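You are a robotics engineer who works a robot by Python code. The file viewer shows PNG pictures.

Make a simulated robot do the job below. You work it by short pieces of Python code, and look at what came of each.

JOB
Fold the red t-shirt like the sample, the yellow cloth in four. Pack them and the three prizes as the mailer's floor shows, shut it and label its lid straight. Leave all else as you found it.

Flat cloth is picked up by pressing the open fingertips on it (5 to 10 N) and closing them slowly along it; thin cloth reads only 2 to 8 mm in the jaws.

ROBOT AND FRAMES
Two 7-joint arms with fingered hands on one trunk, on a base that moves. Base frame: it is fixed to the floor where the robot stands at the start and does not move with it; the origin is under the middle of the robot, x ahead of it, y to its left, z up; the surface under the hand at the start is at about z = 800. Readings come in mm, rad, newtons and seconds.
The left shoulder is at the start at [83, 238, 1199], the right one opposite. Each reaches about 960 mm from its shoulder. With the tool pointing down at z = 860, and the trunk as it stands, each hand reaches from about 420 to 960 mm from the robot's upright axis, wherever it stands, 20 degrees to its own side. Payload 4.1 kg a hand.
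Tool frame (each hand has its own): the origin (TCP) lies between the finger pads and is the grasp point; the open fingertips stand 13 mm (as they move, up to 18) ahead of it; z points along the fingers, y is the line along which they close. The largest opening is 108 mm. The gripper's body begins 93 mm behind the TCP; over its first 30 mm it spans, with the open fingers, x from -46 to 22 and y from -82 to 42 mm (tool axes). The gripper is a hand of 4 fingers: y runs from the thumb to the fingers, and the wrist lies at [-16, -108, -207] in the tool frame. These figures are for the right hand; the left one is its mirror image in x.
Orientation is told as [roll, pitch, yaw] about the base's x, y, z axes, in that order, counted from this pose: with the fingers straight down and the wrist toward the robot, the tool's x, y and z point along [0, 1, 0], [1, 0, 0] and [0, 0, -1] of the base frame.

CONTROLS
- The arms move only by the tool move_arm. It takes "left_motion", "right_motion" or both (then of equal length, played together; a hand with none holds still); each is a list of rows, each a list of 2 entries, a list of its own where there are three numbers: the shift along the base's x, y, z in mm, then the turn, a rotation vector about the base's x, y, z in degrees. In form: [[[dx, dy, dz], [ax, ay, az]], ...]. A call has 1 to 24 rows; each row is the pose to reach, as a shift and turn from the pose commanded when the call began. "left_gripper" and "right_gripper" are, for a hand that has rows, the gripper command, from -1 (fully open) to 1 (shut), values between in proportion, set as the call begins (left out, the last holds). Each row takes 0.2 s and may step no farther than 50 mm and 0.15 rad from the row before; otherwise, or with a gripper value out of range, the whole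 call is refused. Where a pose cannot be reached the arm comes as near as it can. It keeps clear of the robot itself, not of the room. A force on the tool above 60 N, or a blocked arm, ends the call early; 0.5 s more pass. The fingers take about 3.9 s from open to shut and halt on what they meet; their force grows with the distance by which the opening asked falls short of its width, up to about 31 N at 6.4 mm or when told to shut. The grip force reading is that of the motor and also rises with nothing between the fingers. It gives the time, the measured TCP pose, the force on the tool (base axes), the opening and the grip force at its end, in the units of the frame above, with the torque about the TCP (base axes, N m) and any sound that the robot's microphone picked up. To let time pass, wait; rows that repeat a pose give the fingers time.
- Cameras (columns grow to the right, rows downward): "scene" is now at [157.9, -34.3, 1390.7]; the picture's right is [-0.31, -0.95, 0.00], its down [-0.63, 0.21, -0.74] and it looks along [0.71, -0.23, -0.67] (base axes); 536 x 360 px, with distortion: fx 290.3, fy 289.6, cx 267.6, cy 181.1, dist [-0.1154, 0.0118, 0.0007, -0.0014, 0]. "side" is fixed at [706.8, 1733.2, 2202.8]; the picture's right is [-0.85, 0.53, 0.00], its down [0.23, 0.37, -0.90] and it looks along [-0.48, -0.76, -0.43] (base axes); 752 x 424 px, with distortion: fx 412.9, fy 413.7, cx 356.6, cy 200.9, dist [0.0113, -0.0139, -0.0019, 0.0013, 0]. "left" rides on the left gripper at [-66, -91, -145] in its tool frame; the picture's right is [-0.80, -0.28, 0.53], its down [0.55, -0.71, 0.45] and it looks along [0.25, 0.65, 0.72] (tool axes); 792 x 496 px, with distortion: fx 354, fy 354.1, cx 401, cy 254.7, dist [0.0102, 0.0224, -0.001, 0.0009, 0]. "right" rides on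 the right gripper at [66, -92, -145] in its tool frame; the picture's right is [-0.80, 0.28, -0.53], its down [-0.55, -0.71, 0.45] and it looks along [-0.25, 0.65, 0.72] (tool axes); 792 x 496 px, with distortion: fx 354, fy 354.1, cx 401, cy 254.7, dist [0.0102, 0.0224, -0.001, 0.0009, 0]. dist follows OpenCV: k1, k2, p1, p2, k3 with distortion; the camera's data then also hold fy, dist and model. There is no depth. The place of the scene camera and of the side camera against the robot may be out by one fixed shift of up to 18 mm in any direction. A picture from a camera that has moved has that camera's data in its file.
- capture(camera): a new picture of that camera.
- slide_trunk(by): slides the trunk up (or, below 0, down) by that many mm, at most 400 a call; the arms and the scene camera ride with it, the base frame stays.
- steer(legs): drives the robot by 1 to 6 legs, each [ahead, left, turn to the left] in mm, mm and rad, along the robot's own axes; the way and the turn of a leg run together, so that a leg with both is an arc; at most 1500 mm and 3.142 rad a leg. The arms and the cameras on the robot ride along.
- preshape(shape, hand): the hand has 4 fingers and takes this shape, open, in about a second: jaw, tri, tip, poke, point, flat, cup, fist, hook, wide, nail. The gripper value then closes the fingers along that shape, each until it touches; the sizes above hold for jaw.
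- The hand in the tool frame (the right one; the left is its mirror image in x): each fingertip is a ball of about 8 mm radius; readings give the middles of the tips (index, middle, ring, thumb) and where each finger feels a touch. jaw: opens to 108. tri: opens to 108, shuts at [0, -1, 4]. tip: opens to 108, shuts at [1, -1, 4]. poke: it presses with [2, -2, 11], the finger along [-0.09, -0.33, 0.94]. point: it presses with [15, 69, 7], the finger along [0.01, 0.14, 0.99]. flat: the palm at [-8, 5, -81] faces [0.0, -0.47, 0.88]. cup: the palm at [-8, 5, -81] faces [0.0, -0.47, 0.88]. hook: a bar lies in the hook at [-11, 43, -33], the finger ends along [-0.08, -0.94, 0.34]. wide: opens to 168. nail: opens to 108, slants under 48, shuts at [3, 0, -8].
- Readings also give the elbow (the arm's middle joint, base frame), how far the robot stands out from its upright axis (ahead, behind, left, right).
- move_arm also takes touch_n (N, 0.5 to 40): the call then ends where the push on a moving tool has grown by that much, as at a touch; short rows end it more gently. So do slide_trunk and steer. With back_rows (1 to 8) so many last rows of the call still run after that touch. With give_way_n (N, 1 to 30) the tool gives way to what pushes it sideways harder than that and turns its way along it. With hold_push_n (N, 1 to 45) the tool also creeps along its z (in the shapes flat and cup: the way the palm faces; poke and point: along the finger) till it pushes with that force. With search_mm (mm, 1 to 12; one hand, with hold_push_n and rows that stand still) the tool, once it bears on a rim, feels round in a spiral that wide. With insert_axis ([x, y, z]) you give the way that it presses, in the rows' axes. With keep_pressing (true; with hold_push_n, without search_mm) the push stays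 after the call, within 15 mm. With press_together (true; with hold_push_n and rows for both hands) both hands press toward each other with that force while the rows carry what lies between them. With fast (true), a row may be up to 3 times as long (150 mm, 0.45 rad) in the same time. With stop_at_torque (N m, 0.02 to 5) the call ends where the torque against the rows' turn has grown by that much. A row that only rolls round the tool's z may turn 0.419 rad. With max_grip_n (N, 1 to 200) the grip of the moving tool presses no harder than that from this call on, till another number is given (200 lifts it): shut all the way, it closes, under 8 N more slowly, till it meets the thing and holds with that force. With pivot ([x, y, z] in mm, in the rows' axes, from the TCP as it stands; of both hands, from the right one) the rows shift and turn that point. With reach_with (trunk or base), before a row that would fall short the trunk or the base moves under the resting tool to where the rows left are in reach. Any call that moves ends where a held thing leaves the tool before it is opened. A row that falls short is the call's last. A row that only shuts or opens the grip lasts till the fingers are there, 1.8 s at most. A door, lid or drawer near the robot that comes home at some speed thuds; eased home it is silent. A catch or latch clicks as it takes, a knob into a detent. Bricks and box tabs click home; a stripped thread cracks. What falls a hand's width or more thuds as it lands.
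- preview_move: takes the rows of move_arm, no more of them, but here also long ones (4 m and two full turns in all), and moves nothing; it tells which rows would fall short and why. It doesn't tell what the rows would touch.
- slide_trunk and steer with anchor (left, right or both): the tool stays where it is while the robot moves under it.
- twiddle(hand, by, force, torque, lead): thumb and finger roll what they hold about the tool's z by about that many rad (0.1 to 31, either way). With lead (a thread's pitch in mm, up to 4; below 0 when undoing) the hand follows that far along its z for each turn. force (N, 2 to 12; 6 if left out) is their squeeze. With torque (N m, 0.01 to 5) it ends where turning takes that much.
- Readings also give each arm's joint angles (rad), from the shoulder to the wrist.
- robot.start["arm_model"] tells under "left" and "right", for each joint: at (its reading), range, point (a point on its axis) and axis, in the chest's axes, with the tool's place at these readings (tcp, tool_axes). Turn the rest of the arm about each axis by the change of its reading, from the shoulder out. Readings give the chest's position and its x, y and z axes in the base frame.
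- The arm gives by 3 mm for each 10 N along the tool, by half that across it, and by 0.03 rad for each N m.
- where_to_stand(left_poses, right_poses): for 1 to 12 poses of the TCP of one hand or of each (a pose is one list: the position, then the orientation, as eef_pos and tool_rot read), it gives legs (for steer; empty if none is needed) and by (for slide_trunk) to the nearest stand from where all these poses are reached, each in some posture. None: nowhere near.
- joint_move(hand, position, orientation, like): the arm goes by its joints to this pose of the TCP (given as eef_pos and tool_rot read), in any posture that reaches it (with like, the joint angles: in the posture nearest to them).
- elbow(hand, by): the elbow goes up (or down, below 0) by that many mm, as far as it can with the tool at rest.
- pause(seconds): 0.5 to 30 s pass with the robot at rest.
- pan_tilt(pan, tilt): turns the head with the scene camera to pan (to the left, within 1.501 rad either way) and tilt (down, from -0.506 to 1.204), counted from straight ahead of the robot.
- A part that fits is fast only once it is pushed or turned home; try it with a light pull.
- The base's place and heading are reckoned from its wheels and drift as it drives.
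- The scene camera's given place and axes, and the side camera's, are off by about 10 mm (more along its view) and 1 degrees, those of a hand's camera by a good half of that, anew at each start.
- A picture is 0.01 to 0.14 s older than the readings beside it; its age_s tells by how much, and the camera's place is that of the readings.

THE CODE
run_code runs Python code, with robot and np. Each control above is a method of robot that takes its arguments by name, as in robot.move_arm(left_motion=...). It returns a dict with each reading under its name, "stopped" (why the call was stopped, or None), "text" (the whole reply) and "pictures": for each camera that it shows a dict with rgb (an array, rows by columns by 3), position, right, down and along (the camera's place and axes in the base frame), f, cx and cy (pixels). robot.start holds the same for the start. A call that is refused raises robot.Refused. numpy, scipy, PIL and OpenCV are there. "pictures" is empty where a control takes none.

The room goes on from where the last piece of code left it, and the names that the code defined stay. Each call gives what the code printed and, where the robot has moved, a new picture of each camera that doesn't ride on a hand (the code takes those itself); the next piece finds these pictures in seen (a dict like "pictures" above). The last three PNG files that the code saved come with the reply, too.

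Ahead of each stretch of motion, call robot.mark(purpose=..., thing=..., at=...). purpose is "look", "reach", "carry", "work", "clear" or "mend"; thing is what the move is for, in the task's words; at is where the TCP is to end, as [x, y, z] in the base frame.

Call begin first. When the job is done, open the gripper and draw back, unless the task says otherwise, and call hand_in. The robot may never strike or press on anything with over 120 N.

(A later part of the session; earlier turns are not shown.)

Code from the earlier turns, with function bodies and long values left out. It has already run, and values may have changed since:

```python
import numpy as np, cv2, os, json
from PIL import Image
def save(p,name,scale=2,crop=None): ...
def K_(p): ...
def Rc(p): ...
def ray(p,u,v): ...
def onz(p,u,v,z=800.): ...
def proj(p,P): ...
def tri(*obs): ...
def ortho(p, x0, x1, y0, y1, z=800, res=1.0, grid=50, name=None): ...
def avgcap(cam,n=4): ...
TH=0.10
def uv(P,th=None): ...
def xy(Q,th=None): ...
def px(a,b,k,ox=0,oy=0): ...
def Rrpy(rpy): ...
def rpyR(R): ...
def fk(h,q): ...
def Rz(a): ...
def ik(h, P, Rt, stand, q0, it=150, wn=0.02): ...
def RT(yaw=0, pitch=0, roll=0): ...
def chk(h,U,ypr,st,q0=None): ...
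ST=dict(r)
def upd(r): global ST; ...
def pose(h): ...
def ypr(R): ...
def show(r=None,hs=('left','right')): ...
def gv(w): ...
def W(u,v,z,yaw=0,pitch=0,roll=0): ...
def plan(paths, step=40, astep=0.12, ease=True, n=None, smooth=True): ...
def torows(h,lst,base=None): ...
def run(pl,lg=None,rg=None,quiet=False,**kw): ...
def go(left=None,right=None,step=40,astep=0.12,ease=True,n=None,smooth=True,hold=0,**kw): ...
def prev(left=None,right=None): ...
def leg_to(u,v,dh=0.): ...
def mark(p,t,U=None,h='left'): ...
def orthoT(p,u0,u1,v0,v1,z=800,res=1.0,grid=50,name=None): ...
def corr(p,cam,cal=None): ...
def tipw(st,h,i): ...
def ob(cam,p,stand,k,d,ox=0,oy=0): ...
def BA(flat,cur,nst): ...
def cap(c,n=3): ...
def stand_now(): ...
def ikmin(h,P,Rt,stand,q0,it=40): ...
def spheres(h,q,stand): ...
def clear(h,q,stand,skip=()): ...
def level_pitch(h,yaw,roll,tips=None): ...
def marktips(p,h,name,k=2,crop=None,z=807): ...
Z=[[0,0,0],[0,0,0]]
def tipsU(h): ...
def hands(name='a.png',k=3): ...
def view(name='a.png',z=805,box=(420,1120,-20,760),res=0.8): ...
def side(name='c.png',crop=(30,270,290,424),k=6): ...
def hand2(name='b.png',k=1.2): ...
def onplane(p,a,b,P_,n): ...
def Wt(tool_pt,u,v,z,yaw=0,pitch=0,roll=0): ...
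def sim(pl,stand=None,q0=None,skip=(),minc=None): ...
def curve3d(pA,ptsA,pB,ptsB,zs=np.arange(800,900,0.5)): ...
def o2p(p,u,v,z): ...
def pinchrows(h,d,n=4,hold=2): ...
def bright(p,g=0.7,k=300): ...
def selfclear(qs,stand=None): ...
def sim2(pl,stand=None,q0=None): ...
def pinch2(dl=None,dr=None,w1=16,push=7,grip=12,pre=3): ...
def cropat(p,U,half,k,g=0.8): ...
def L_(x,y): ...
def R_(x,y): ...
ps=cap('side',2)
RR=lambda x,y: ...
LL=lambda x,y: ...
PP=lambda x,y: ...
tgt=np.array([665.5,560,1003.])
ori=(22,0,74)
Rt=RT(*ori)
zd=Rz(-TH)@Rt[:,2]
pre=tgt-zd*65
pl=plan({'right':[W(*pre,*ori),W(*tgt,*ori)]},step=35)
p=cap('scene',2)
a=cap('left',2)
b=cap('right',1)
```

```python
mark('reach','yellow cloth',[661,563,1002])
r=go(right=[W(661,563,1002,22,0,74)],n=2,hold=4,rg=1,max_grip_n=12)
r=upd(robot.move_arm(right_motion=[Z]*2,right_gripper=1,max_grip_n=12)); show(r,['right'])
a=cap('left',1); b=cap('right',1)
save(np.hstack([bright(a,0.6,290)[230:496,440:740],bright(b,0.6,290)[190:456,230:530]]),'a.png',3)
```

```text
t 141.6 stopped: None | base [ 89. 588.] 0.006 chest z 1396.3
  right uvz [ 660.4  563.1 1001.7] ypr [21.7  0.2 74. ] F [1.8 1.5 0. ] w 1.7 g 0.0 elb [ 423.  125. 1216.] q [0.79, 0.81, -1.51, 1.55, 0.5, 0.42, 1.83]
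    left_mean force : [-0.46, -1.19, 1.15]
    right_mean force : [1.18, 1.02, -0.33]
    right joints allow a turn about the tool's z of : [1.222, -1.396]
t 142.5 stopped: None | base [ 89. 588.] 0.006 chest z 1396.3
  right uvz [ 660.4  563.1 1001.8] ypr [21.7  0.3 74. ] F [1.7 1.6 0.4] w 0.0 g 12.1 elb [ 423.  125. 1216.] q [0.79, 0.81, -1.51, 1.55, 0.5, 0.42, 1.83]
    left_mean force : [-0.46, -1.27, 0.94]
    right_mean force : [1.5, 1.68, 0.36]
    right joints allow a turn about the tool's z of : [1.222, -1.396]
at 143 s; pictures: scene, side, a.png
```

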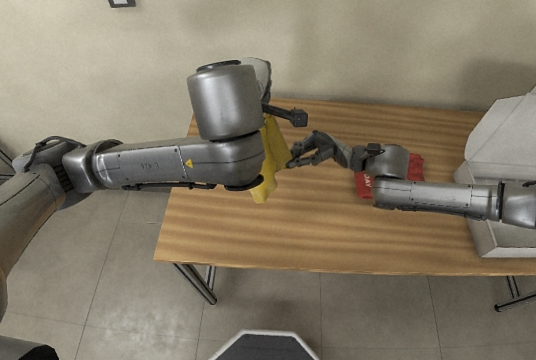

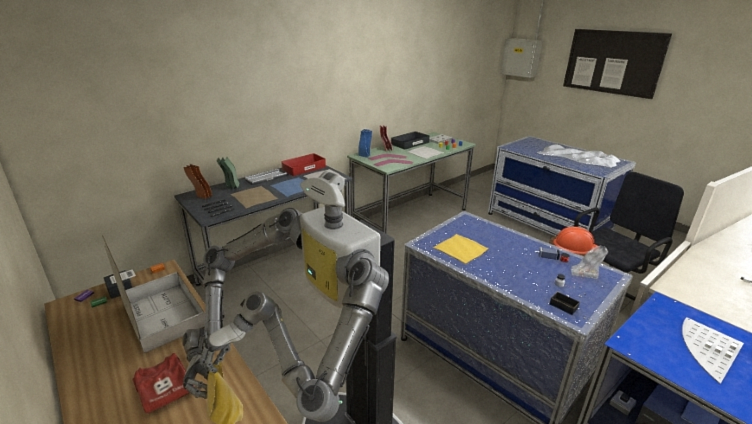

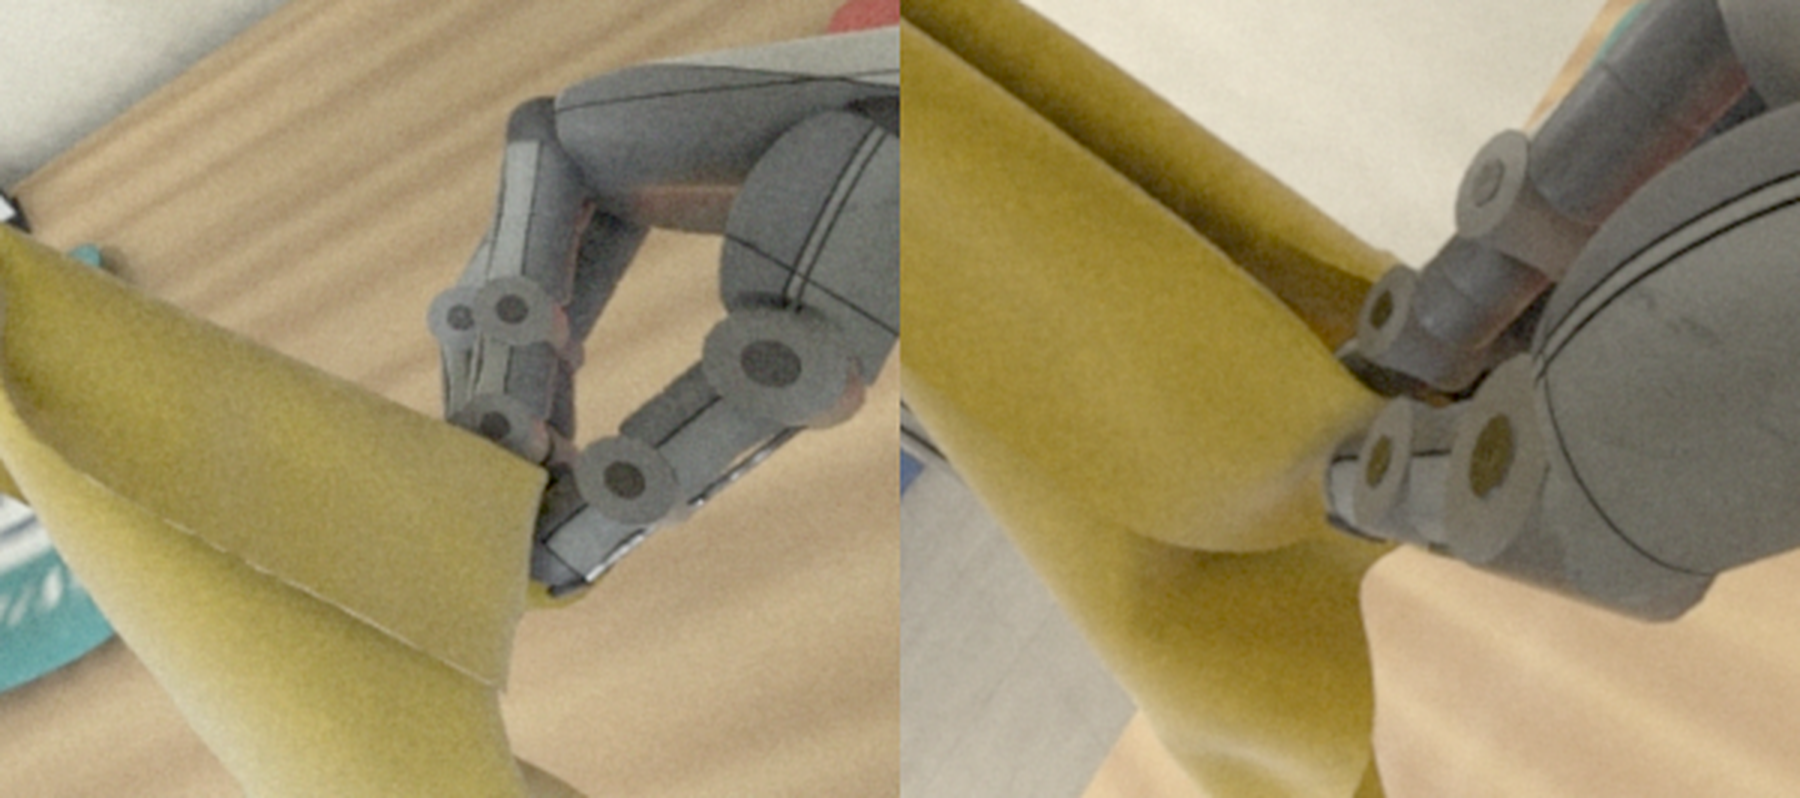

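```python
a=cap('left',2); b=cap('right',2); p=cap('scene',2)
save(bright(a,0.6,290),'a.png',8,(540,340,680,480))
save(bright(b,0.55,290),'b.png',6,(270,240,470,440))
save(bright(p,0.7,290),'c.png',12,(245,110,335,210))
print(ST['right_fingertips'],ST['text'][:900])
```

```text
[[7.4, 0.9, 4.5], [-9.0, 1.1, 4.7], [-27.3, -0.4, 0.2], [0.0, -11.0, 4.1]] t: 142.5
left_eef_pos: [584.2, 691.4, 1175.1]
left_tool_rot: [0.0, -0.311, 0.061]
left_contact_force: [-0.5, -1.3, 0.8]
left_mean force: [-0.46, -1.27, 0.94]
left_torque: [0.33, 0.09, 0.22]
left_gripper_width: 5.9
left_grasp_force: 12.0
left_shape: jaw
left_fingertips: [[-8.6, 8.5, 4.3], [9.6, 10.1, 4.1], [27.4, 5.2, 1.1], [-2.1, -5.9, 0.4]]
left_joint angles: [0.834, 0.527, -1.075, 2.316, 0.066, -1.864, 1.337]
left_elbow: [366.0, 996.0, 1187.9]
right_eef_pos: [600.9, 626.2, 1001.8]
right_tool_rot: [1.292, -0.005, 0.478]
right_contact_force: [1.5, 1.8, 0.4]
right_mean force: [1.5, 1.68, 0.36]
right_torque: [0.04, 0.33, 0.07]
right_gripper_width: 0.0
right_grasp_force: 12.1
right_shape: jaw
right_fingertips: [[7.4, 0.9, 4.5], [-9.0, 1.1, 4.7], [-27.3, -0.4, 0.2], [0.0, -11.0, 4.1]]
right_joint angles: [0.787, 0.813, -1.513, 1.553, 0.499, 0.417, 1.831]
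right_elbow: [408.0, 167.0, 1216.0]
r
at 144 s; pictures: a.png, b.png, c.png
```

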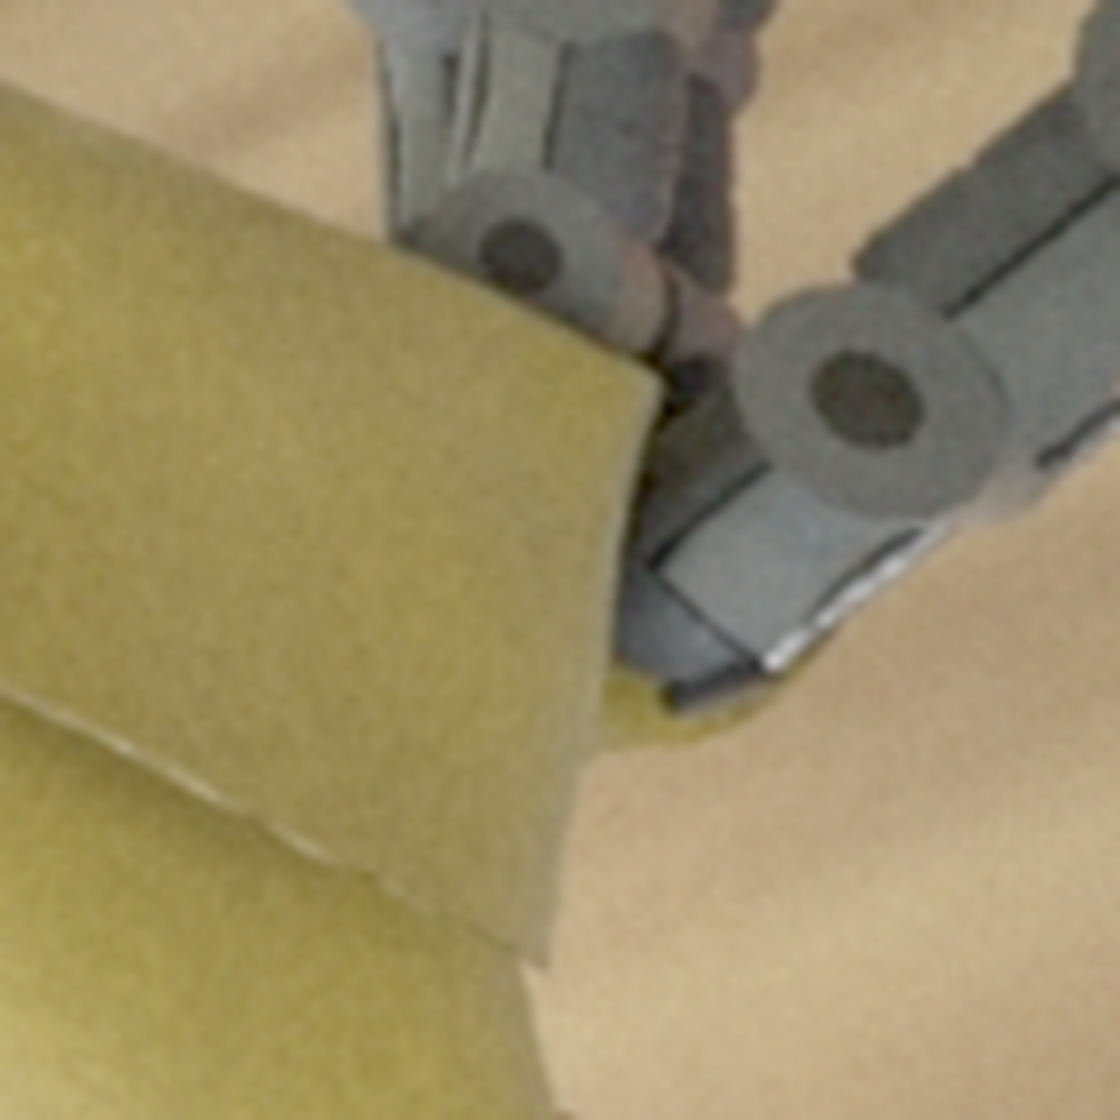

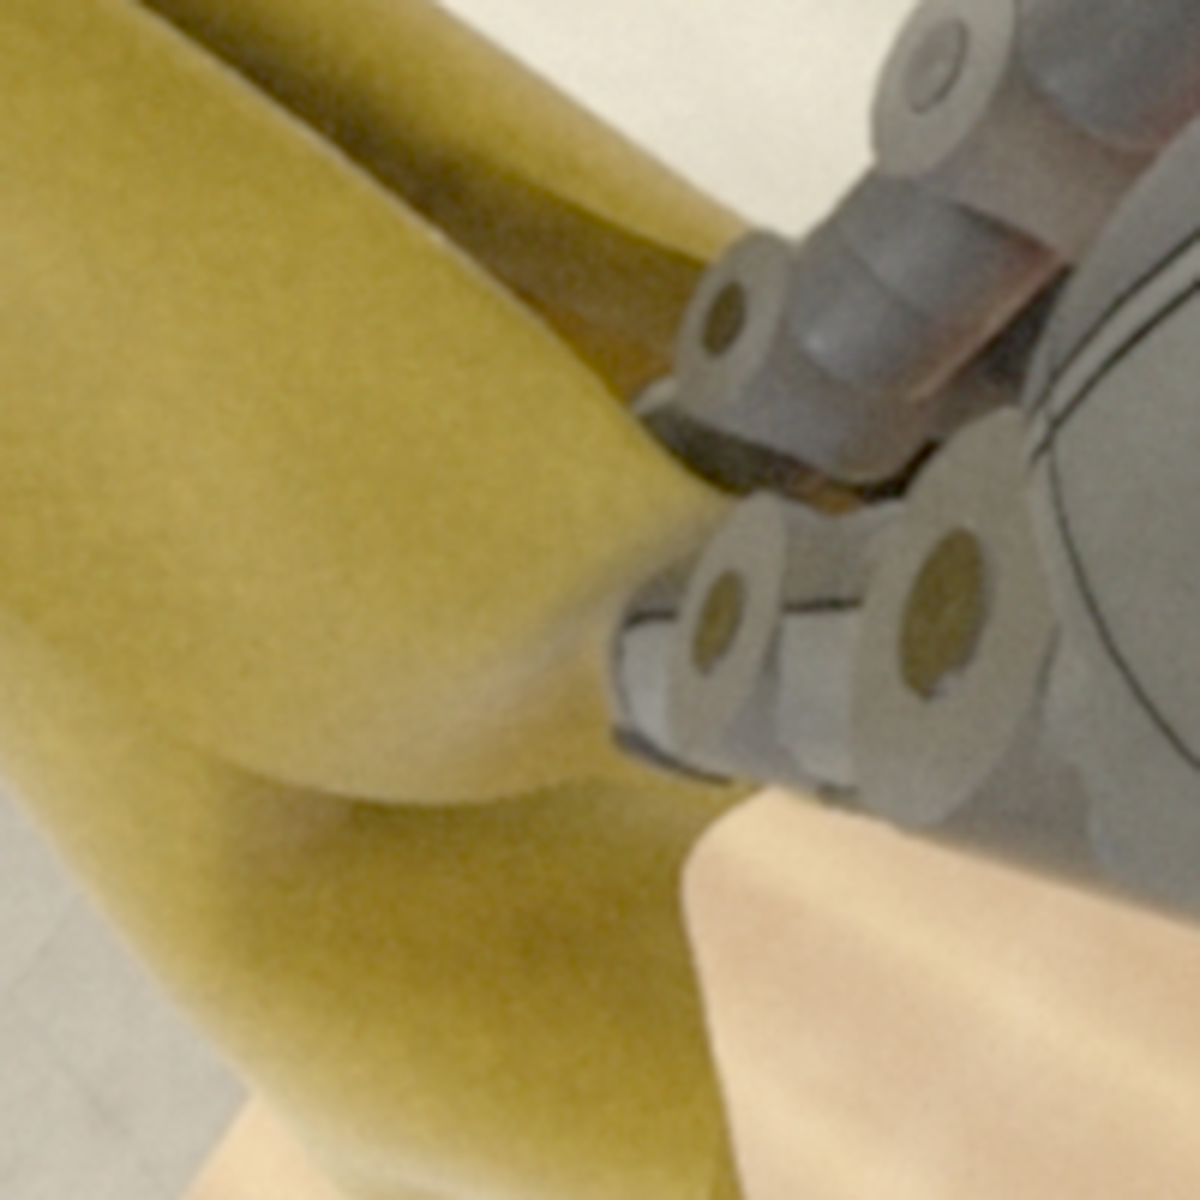

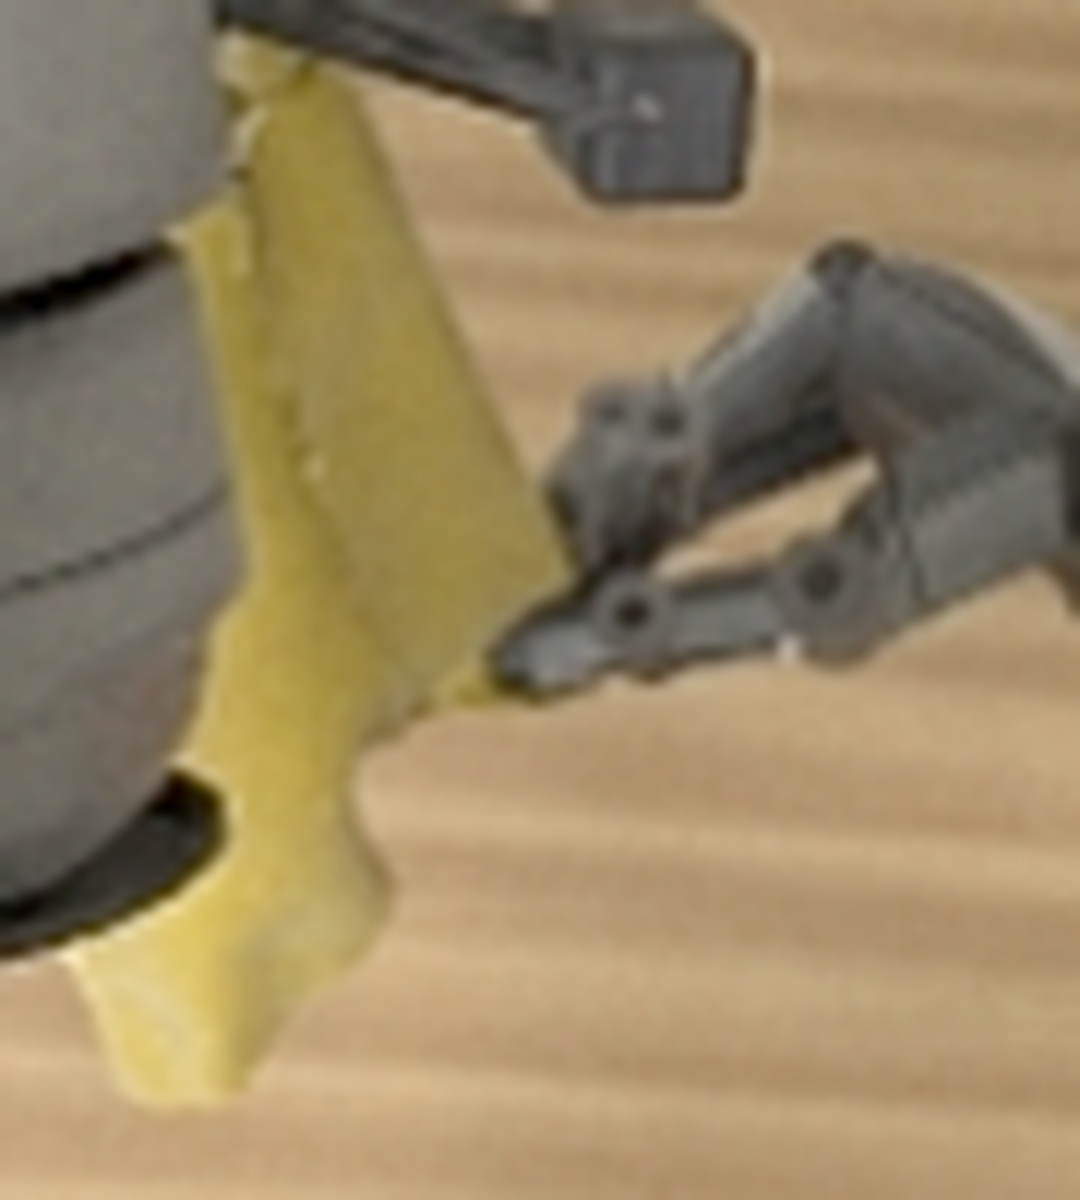

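```python
pl=plan({'left':[W(635,642,1135,-2,15,0),W(600,645,1085,-2,12,0)],'right':[W(640,500,1025,14,5,45),W(600,455,1085,2,12,4)]},step=30,astep=0.11)
print([round(float(np.linalg.norm(l[0]-r_[0]))) for l,r_ in zip(pl['left'],pl['right'])])
sim(pl,minc=20); sim2(pl)
mark('work','yellow cloth',[600,455,1085])
r=run(pl)
a=cap('left',1); b=cap('right',1)
save(np.hstack([bright(a,0.7,290),bright(b,0.7,290)]),'b.png',1.2)
```

```text
[184, 182, 181, 180, 180, 180, 179, 180, 181, 183, 185, 187, 189, 190]
left rows 14 maxerr 0 q [0.68, 0.57, -1.21, 2.32, -0.02, -1.79, 1.41] elb [ 417.  983. 1151.] {}
right rows 14 maxerr 0 q [0.78, 0.96, -1.37, 2.44, 0.05, -1.5, 1.67] elb [ 406.   84. 1252.] {}
self (29, 'cam', 'cam', 13)
t 147.4 stopped: None | base [ 89. 588.] 0.006 chest z 1395.3
  left uvz [ 599.7  645.6 1084.8] ypr [-1.7 12.  -0.1] F [0.6 0.3 1.3] w 5.9 g 11.8 elb [ 412.  980. 1144.] q [0.66, 0.56, -1.19, 2.33, -0.03, -1.8, 1.39]
  right uvz [ 600.9  454.8 1085.2] ypr [ 2.1 11.9  4. ] F [ 1.1 -0.2 -0.7] w 0.0 g 12.3 elb [ 410.   82. 1262.] q [0.82, 0.98, -1.41, 2.45, 0.06, -1.5, 1.71]
    left joints allow a turn about the tool's z of : [5.934, -0.524]
    right joints allow a turn about the tool's z of : [0.524, -1.745]
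at 148 s; pictures: scene, side, b.png
```

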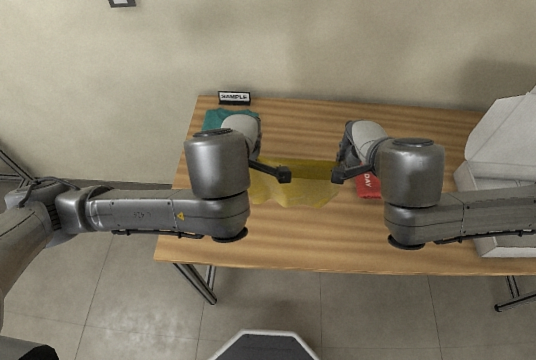

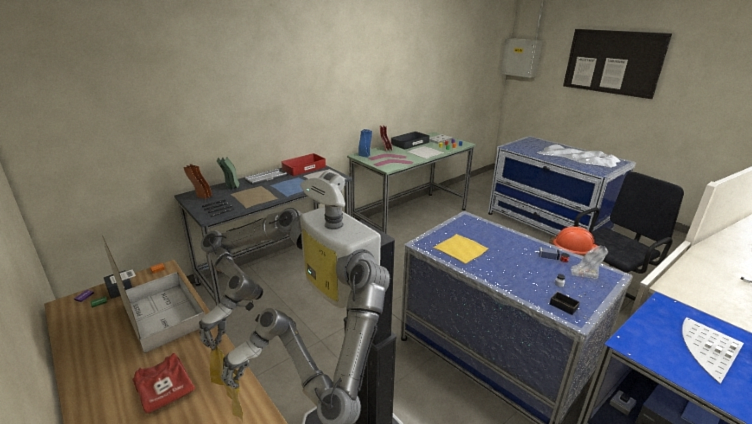

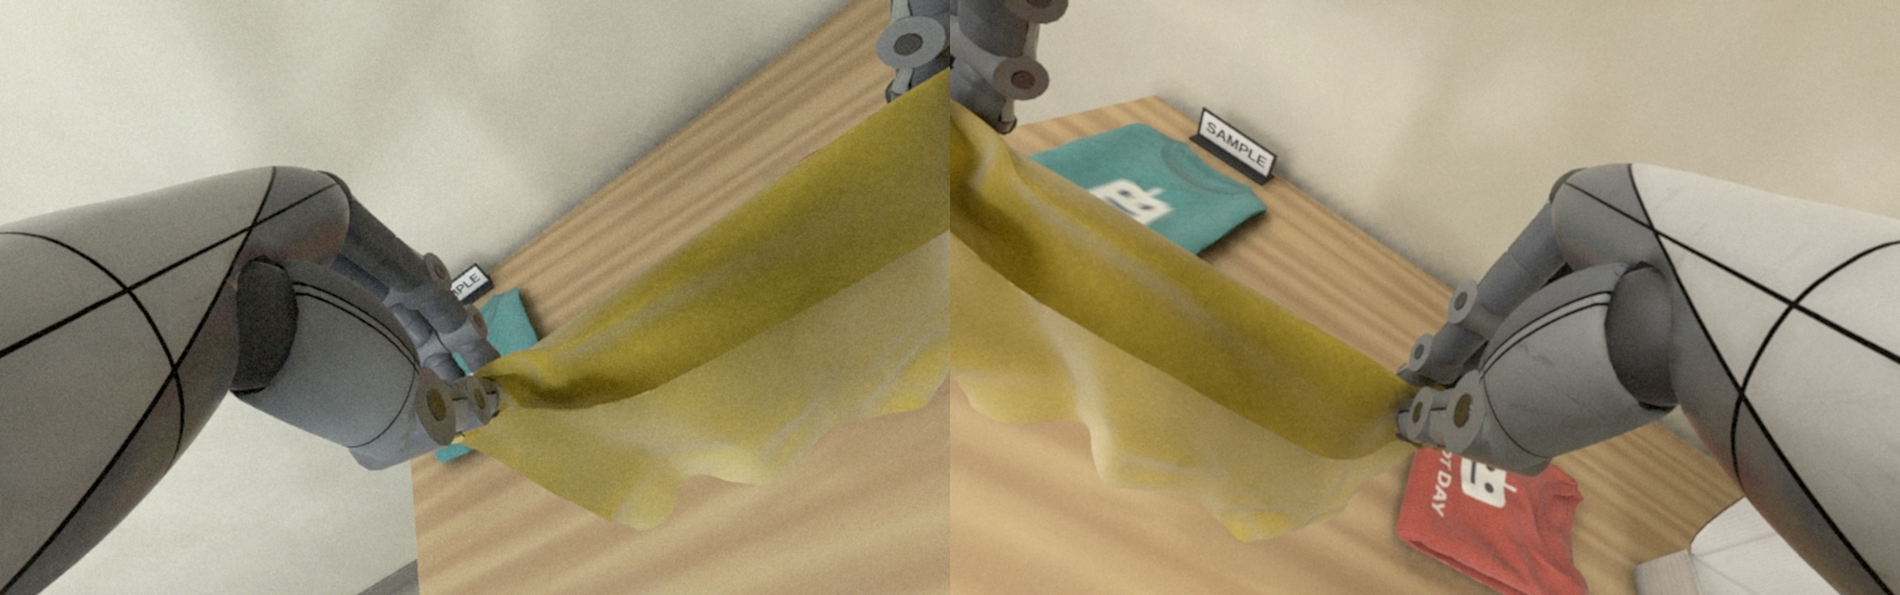

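```python
a=cap('left',2); b=cap('right',2); p=cap('scene',2); ps=cap('side',1)
save(bright(a,0.6,290),'a.png',3.2,(350,40,792,470))
save(bright(b,0.6,290),'b.png',3.2,(0,80,450,480))
im1=cv2.resize(bright(p,0.7,290)[140:230,230:365],None,fx=8,fy=8,interpolation=cv2.INTER_CUBIC)
im2=cv2.resize(bright(ps,0.8,290)[334:424,190:260],None,fx=8,fy=8,interpolation=cv2.INTER_CUBIC)
Image.fromarray(np.hstack([im1,im2])).save('c.png')
```

```text
at 149 s; pictures: a.png, b.png, c.png
```

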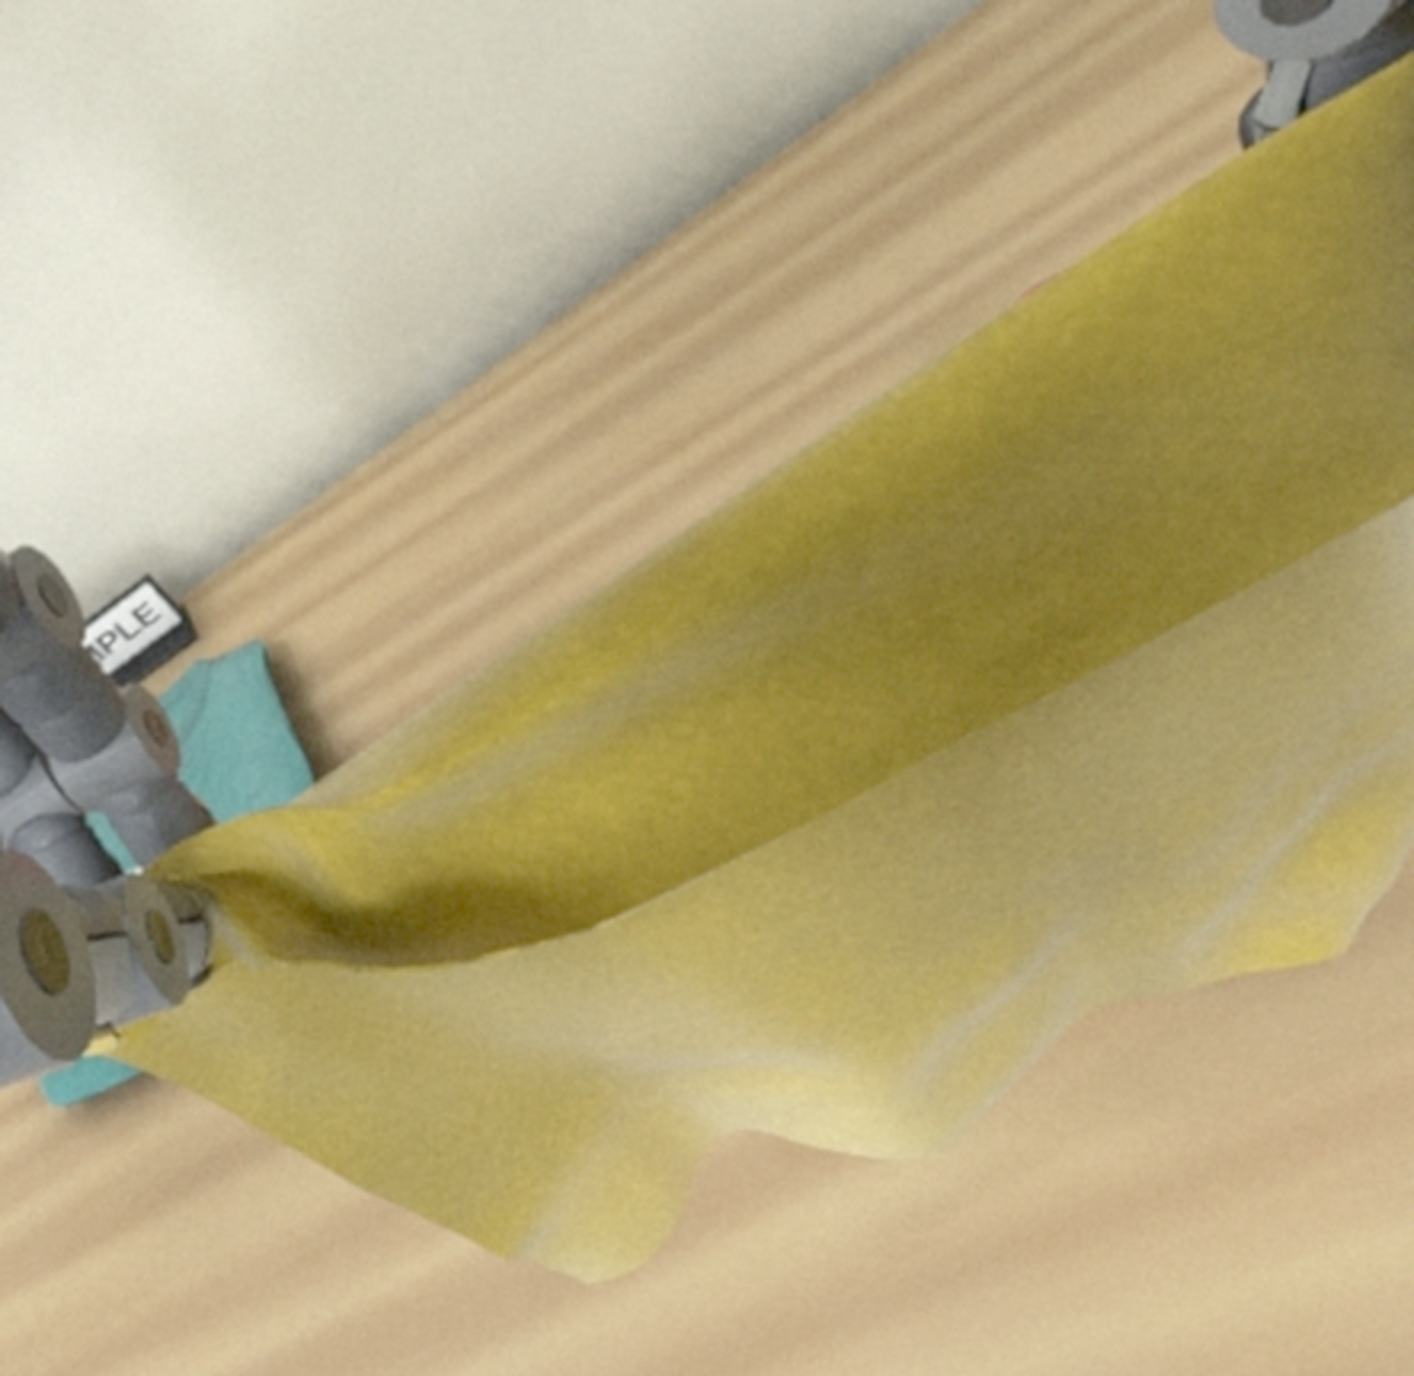

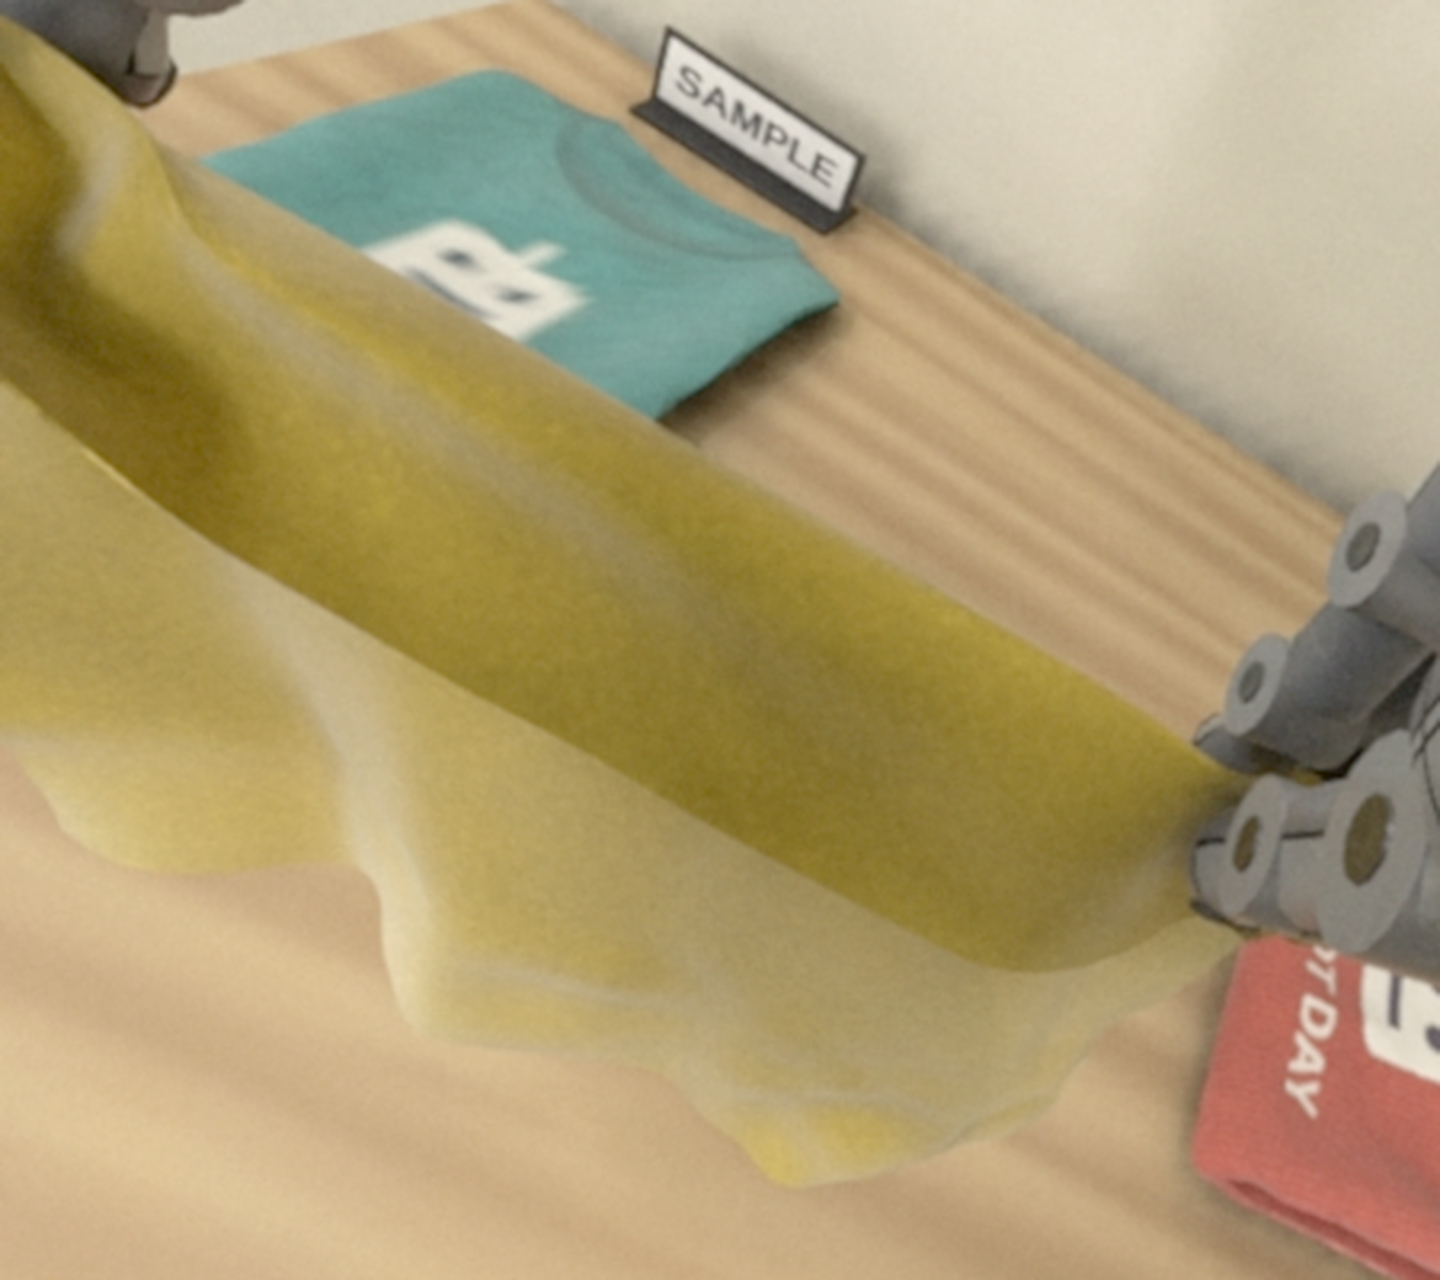

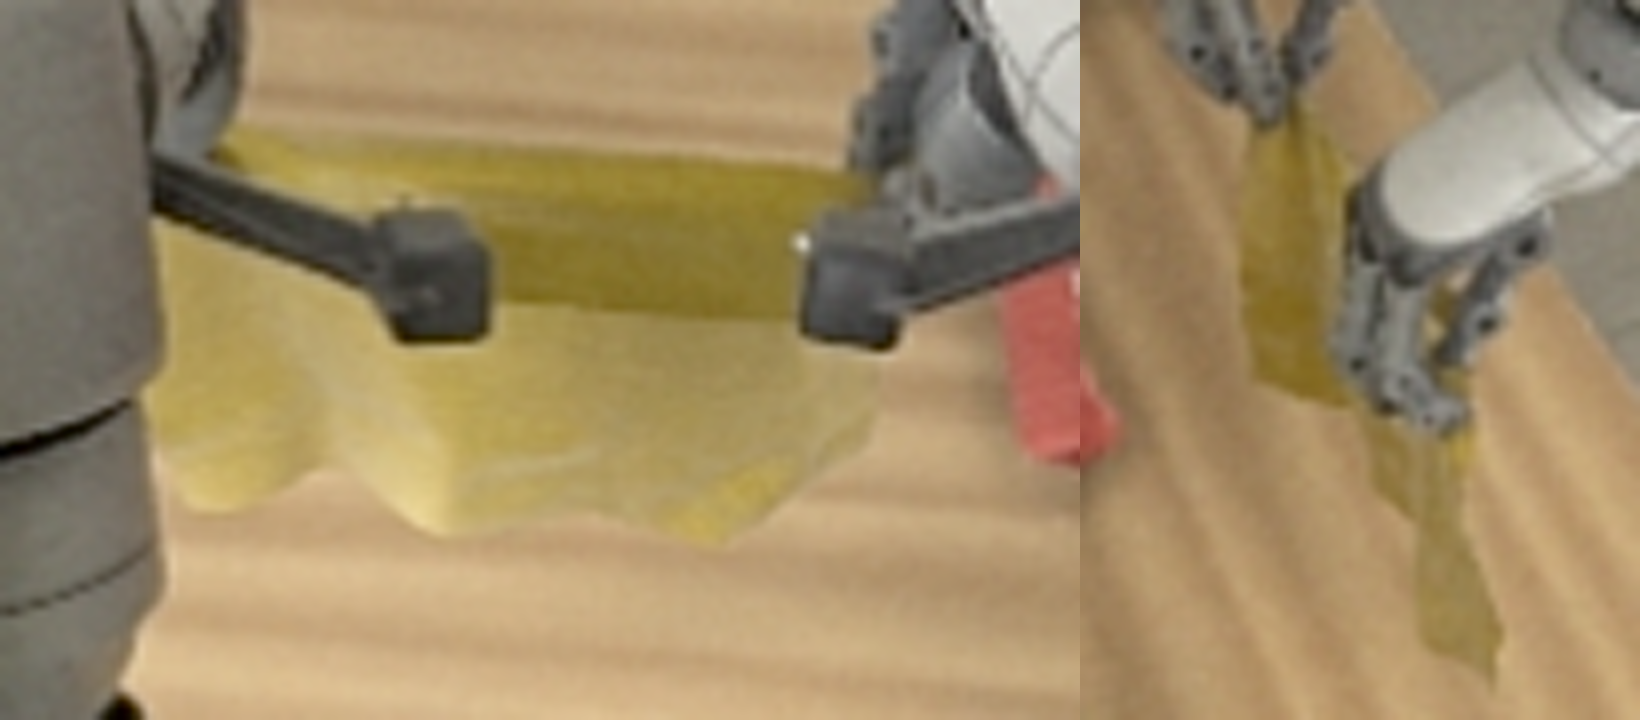

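```python
LL=lambda x,y: px(x,y,3.2,350,40); RR=lambda x,y: px(x,y,3.2,0,80); PP=lambda x,y: px(x,y,8,230,140); SS=lambda x,y: px(x-1080,y,8,190,334)
for nm,obs in (('r',[(a,*LL(1340,955)),(b,*RR(790,1185)),(p,*PP(715,545))]),('m',[(a,*LL(925,1158)),(b,*RR(425,1030)),(p,*PP(445,535))]),('l',[(a,*LL(595,1282)),(p,*PP(220,512))]),('l2',[(a,*LL(520,1258)),(ps,*SS(1502,640))]),('l3',[(a,*LL(595,1282)),(ps,*SS(1495,682))]),('notch',[(a,*LL(740,1130)),(b,*RR(355,865)),(p,*PP(325,465))])):
    t=tri(*obs); print(nm,uv(t[0]).round(),t[1])
curve3d(b,[RR(*q) for q in ((100,460),(300,600),(600,760),(850,900),(1020,970))],p,[PP(*q) for q in ((300,270),(500,300),(800,322),(850,322))],np.arange(950,1150,0.5))
for q in ((1255,378),(1350,408),(1420,520),(1420,645),(1495,682)):
    print(q,[uv(onz(ps,*SS(*q),z)).round().tolist() for z in (860,900,940,980)])
```

```text
r [587. 477. 903.] [0.8, 1.3, 1.5]
m [588. 563. 896.] [1.1, 0.9, 1.7]
l [586. 638. 911.] [2.3, 2.3]
l2 [593. 651. 925.] [0.9, 0.9]
l3 [596. 643. 892.] [0.6, 0.6]
notch [611. 599. 897.] [5.9, 0.6, 5.9]
[ 568.5  597.3 1070. ] res 0.0
[ 559.   567.5 1079. ] res 0.0
[ 562.3  534.9 1072. ] res 0.0
[ 560.1  501.1 1074. ] res 0.0
[ 575.9  473.8 1050.5] res 0.1
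(1255, 378) [[614.0, 390.0, 860.0], [622.0, 428.0, 900.0], [630.0, 465.0, 940.0], [637.0, 503.0, 980.0]]
(1350, 408) [[584.0, 436.0, 860.0], [592.0, 472.0, 900.0], [601.0, 508.0, 940.0], [610.0, 545.0, 980.0]]
(1420, 520) [[582.0, 517.0, 860.0], [591.0, 551.0, 900.0], [600.0, 585.0, 940.0], [608.0, 619.0, 980.0]]
(1420, 645) [[608.0, 580.0, 860.0], [616.0, 612.0, 900.0], [624.0, 644.0, 940.0], [632.0, 676.0, 980.0]]
(1495, 682) [[589.0, 618.0, 860.0], [598.0, 649.0, 900.0], [606.0, 680.0, 940.0], [615.0, 710.0, 980.0]]
at 149 s; pictures: none, as the robot has not moved
```

```python
seq=[(500,1040,-5),(432,1005,-16),(428,925,-14),(470,890,-8),(560,880,-2),(665,885,0)]
WL=[W(u,622,z,-2,pt,0) for u,z,pt in seq]; WR=[W(u,431,z,2,pt,4) for u,z,pt in seq]
pl=plan({'left':WL,'right':WR},step=28)
print([ (uv(x[0])[[0,2]]).round().tolist() for x in pl['left']])
qs=sim(pl); sim2(pl)
q=np.array(ST['right_joint angles']); st=stand_now()
for P_,R_ in pl['right']:
    q,ep,er,pts=ikmin('right',P_,R_,st,q); print(q.round(2).tolist(),round(ep,1),end='; ')
print([ (j['range']) for j in robot.start['arm_model']['right']['joints']] if 'joints' in robot.start['arm_model']['right'] else robot.start['arm_model']['right'])
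```

```text
[[586.0, 1079.0], [572.0, 1073.0], [557.0, 1066.0], [540.0, 1059.0], [521.0, 1050.0], [500.0, 1040.0], [472.0, 1029.0], [443.0, 1017.0], [431.0, 1000.0], [429.0, 968.0], [428.0, 933.0], [439.0, 907.0], [469.0, 890.0], [496.0, 885.0], [525.0, 882.0], [552.0, 880.0], [576.0, 880.0], [597.0, 880.0], [616.0, 881.0], [633.0, 882.0], [650.0, 883.0], [665.0, 885.0]]
left rows 22 maxerr 3 q [0.8, 0.51, -1.49, 1.72, 0.17, -1.26, 1.63] elb [ 447.  954. 1165.] {}
right rows 22 maxerr 89 q [0.38, 0.64, -0.97, 1.82, 0.11, -1.12, 1.16] elb [ 323.  153. 1106.] {}
self (25, 'cam', 'cam', 10)
[0.8, 0.99, -1.41, 2.47, 0.09, -1.49, 1.71] 0.0; [0.78, 1.01, -1.41, 2.48, 0.11, -1.5, 1.71] 5.1; [0.76, 1.02, -1.4, 2.48, 0.14, -1.51, 1.7] 16.5; [0.72, 1.03, -1.38, 2.48, 0.17, -1.52, 1.68] 27.7; [0.67, 1.03, -1.35, 2.48, 0.2, -1.54, 1.66] 38.2; [0.6, 1.01, -1.3, 2.48, 0.24, -1.58, 1.62] 47.0; [0.48, 0.96, -1.23, 2.48, 0.25, -1.64, 1.55] 57.9; [0.33, 0.88, -1.11, 2.48, 0.26, -1.73, 1.44] 62.5; [0.21, 0.78, -1.01, 2.48, 0.25, -1.77, 1.31] 45.3; [0.13, 0.76, -1.02, 2.48, 0.16, -1.69, 1.25] 15.1; [0.09, 0.76, -1.05, 2.43, 0.08, -1.57, 1.25] 0.0; [0.06, 0.75, -1.07, 2.35, 0.0, -1.47, 1.24] 0.0; [0.08, 0.73, -1.06, 2.25, -0.04, -1.37, 1.24] 0.0; [0.11, 0.72, -1.04, 2.19, -0.04, -1.32, 1.24] 0.0; [0.15, 0.71, -1.03, 2.13, -0.03, -1.27, 1.23] 0.0; [0.18, 0.69, -1.01, 2.07, -0.02, -1.23, 1.22] 0.0; [0.22, 0.68, -1.0, 2.02, -0.0, -1.21, 1.21] 0.0; [0.26, 0.67, -0.99, 1.98, 0.03, -1.19, 1.2] 0.0; [0.29, 0.66, -0.98, 1.93, 0.05, -1.17, 1.19] 0.0; [0.32, 0.65, -0.98, 1.9, 0.07, -1.15, 1.18] 0.0; [0.35, 0.65, -0.97, 1.86, 0.09, -1.14, 1.17] 0.0; [0.38, 0.64, -0.97, 1.82, 0.11, -1.12, 1.16] 0.0; {'at': [0.33074, 0.56147, -0.12811, 2.22233, 0.44192, -1.76976, 0.50649], 'range': [[-1.15192, 2.96706],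 [-0.40143, 2.56563], [-2.56563, 2.56563], [0.03491, 2.51327], [-2.86234, 2.86234], [-2.00713, 2.00713], [-3.00197, 3.00197]], 'point': [[65.9, -165.3, 0.6], [73.0, -238.6, 1.7], [109.3, -298.0, -89.6], [224.1, -430.1, -295.0], [309.5, -388.9, -238.8], [460.7, -339.1, -67.7], [494.1, -339.2, -111.4]], 'axis': [[-0.001, -0.9553, 0.2958], [-0.9447, -0.0961, -0.3135], [0.3165, -0.5171, -0.7953], [0.0357, -0.8313, 0.5547], [0.5618, 0.4757, 0.6768], [0.3857, -0.8744, 0.2945], [0.6064, -0.0003, -0.7952]], 'slides': [False, False, False, False, False, False, False], 'tcp': [570.2, -323.0, -274.0], 'tool_axes': [[0.0001, 1.0, -0.0004], [1.0, -0.0001, 0.0057], [0.0057, -0.0004, -1.0]]}
at 149 s; pictures: none, as the robot has not moved
```

```python
seq=[(530,1020,-8,25),(432,975,-24,38),(428,920,-18,40),(470,890,-8,40),(560,880,-2,30),(660,885,0,20)]
WL=[W(u,645+d,z,-2,pt,0) for u,z,pt,d in seq]; WR=[W(u,454+d,z,2,pt,4) for u,z,pt,d in seq]
pl=plan({'left':WL,'right':WR},step=28)
print([ (uv(x[0])[[0,2]]).round().tolist() for x in pl['left']])
qs=sim(pl); sim2(pl)
for h in pl:
    q=np.array(ST[h+'_joint angles']); 
    for P_,R_ in pl[h]:
        q,ep,er,pts=ikmin(h,P_,R_,st,q); print(q[[3,5]].round(2).tolist(),round(ep),end='; ')
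    print()
print(robot.preview_move(**{h+'_motion':torows(h,pl[h][:24],pose(h)) for h in pl})['text'])
```

```text
[[590.0, 1073.0], [579.0, 1061.0], [567.0, 1049.0], [552.0, 1036.0], [535.0, 1024.0], [513.0, 1012.0], [483.0, 1002.0], [451.0, 992.0], [433.0, 977.0], [429.0, 947.0], [429.0, 915.0], [457.0, 894.0], [487.0, 887.0], [516.0, 883.0], [543.0, 880.0], [568.0, 880.0], [590.0, 880.0], [610.0, 881.0], [628.0, 882.0], [644.0, 883.0], [660.0, 885.0]]
left rows 21 maxerr 0 q [0.63, 0.56, -1.3, 1.77, 0.1, -1.26, 1.44] elb [ 398.  984. 1134.] {}
right rows 21 maxerr 15 q [0.73, 0.74, -1.47, 1.83, 0.13, -1.09, 1.65] elb [ 418.  145. 1187.] {}
self (24, 'cam', 'cam', 8)
[2.33, -1.8] 0; [2.34, -1.8] 0; [2.35, -1.81] 0; [2.36, -1.82] 0; [2.37, -1.82] 0; [2.39, -1.84] 0; [2.43, -1.86] 0; [2.46, -1.88] 0; [2.45, -1.86] 0; [2.4, -1.77] 0; [2.33, -1.68] 0; [2.24, -1.57] 0; [2.16, -1.51] 0; [2.1, -1.46] 0; [2.04, -1.42] 0; [1.98, -1.38] 0; [1.93, -1.35] 0; [1.89, -1.32] 0; [1.85, -1.3] 0; [1.81, -1.28] 0; [1.77, -1.26] 0; 
[2.44, -1.5] 0; [2.44, -1.51] 0; [2.44, -1.52] 0; [2.44, -1.53] 0; [2.44, -1.54] 0; [2.46, -1.56] 0; [2.48, -1.59] 1; [2.48, -1.62] 11; [2.48, -1.6] 3; [2.43, -1.57] 0; [2.36, -1.52] 0; [2.26, -1.45] 0; [2.19, -1.4] 0; [2.13, -1.34] 0; [2.07, -1.29] 0; [2.02, -1.24] 0; [1.98, -1.2] 0; [1.94, -1.17] 0; [1.9, -1.14] 0; [1.86, -1.11] 0; [1.83, -1.09] 0; 
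every row is in reach
left fingertips at the last pose, as now bent (base frame): [[600.0, 719.0, 881.0], [600.0, 738.0, 881.0], [594.0, 755.0, 884.0], [585.0, 725.0, 884.0]]
right fingertips at the last pose, as now bent (base frame): [[609.0, 546.0, 881.0], [611.0, 529.0, 879.0], [612.0, 511.0, 883.0], [598.0, 536.0, 881.0]]
at 149 s; pictures: scene, side
```

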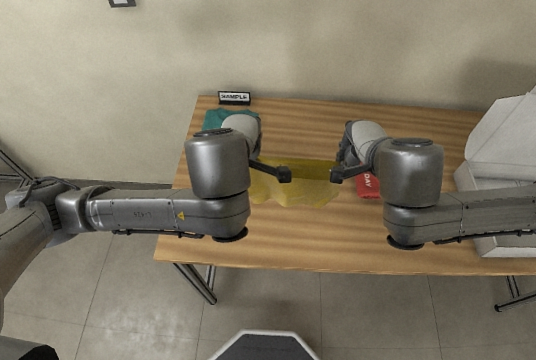

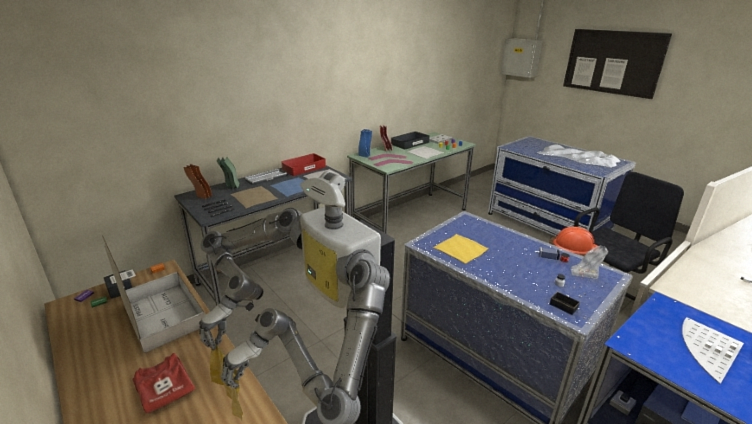

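```python
seq=[(530,1018,-8,25),(428,968,-25,38),(420,918,-19,40),(470,890,-8,40),(560,880,-2,30),(660,885,0,20)]
WL=[W(u,645+d,z,-2,pt,0) for u,z,pt,d in seq]; WR=[W(u,454+d,z,2,pt,4) for u,z,pt,d in seq]
pl=plan({'left':WL,'right':WR},n=24)
mark('work','yellow cloth',[660,570,885])
r=run(pl)
a=cap('left',1); b=cap('right',1); p=cap('scene',2)
save(np.hstack([bright(a,0.7,290),bright(b,0.7,290)]),'b.png',1.2)
orthoT(p,430,780,380,780,806,0.4,50,'c.png')
```

```text
t 154.1 stopped: None | base [ 89. 588.] 0.006 chest z 1396.0
  left uvz [660.7 664.6 885.3] ypr [-2.2  0.2  0.1] F [1.2 1.9 0. ] w 3.0 g 12.0 elb [ 381.  978. 1117.] q [0.56, 0.54, -1.22, 1.78, 0.06, -1.27, 1.36]
  right uvz [659.3 474.6 885.3] ypr [ 1.9 -0.3  3.8] F [-0.  -0.1  0.7] w 0.0 g 12.1 elb [ 424.  144. 1197.] q [0.77, 0.75, -1.51, 1.84, 0.14, -1.1, 1.7]
    left joints allow a turn about the tool's z of : [1.571, -0.698]
    right joints allow a turn about the tool's z of : [0.873, -6.283]
at 154 s; pictures: scene, side, b.png, c.png
```

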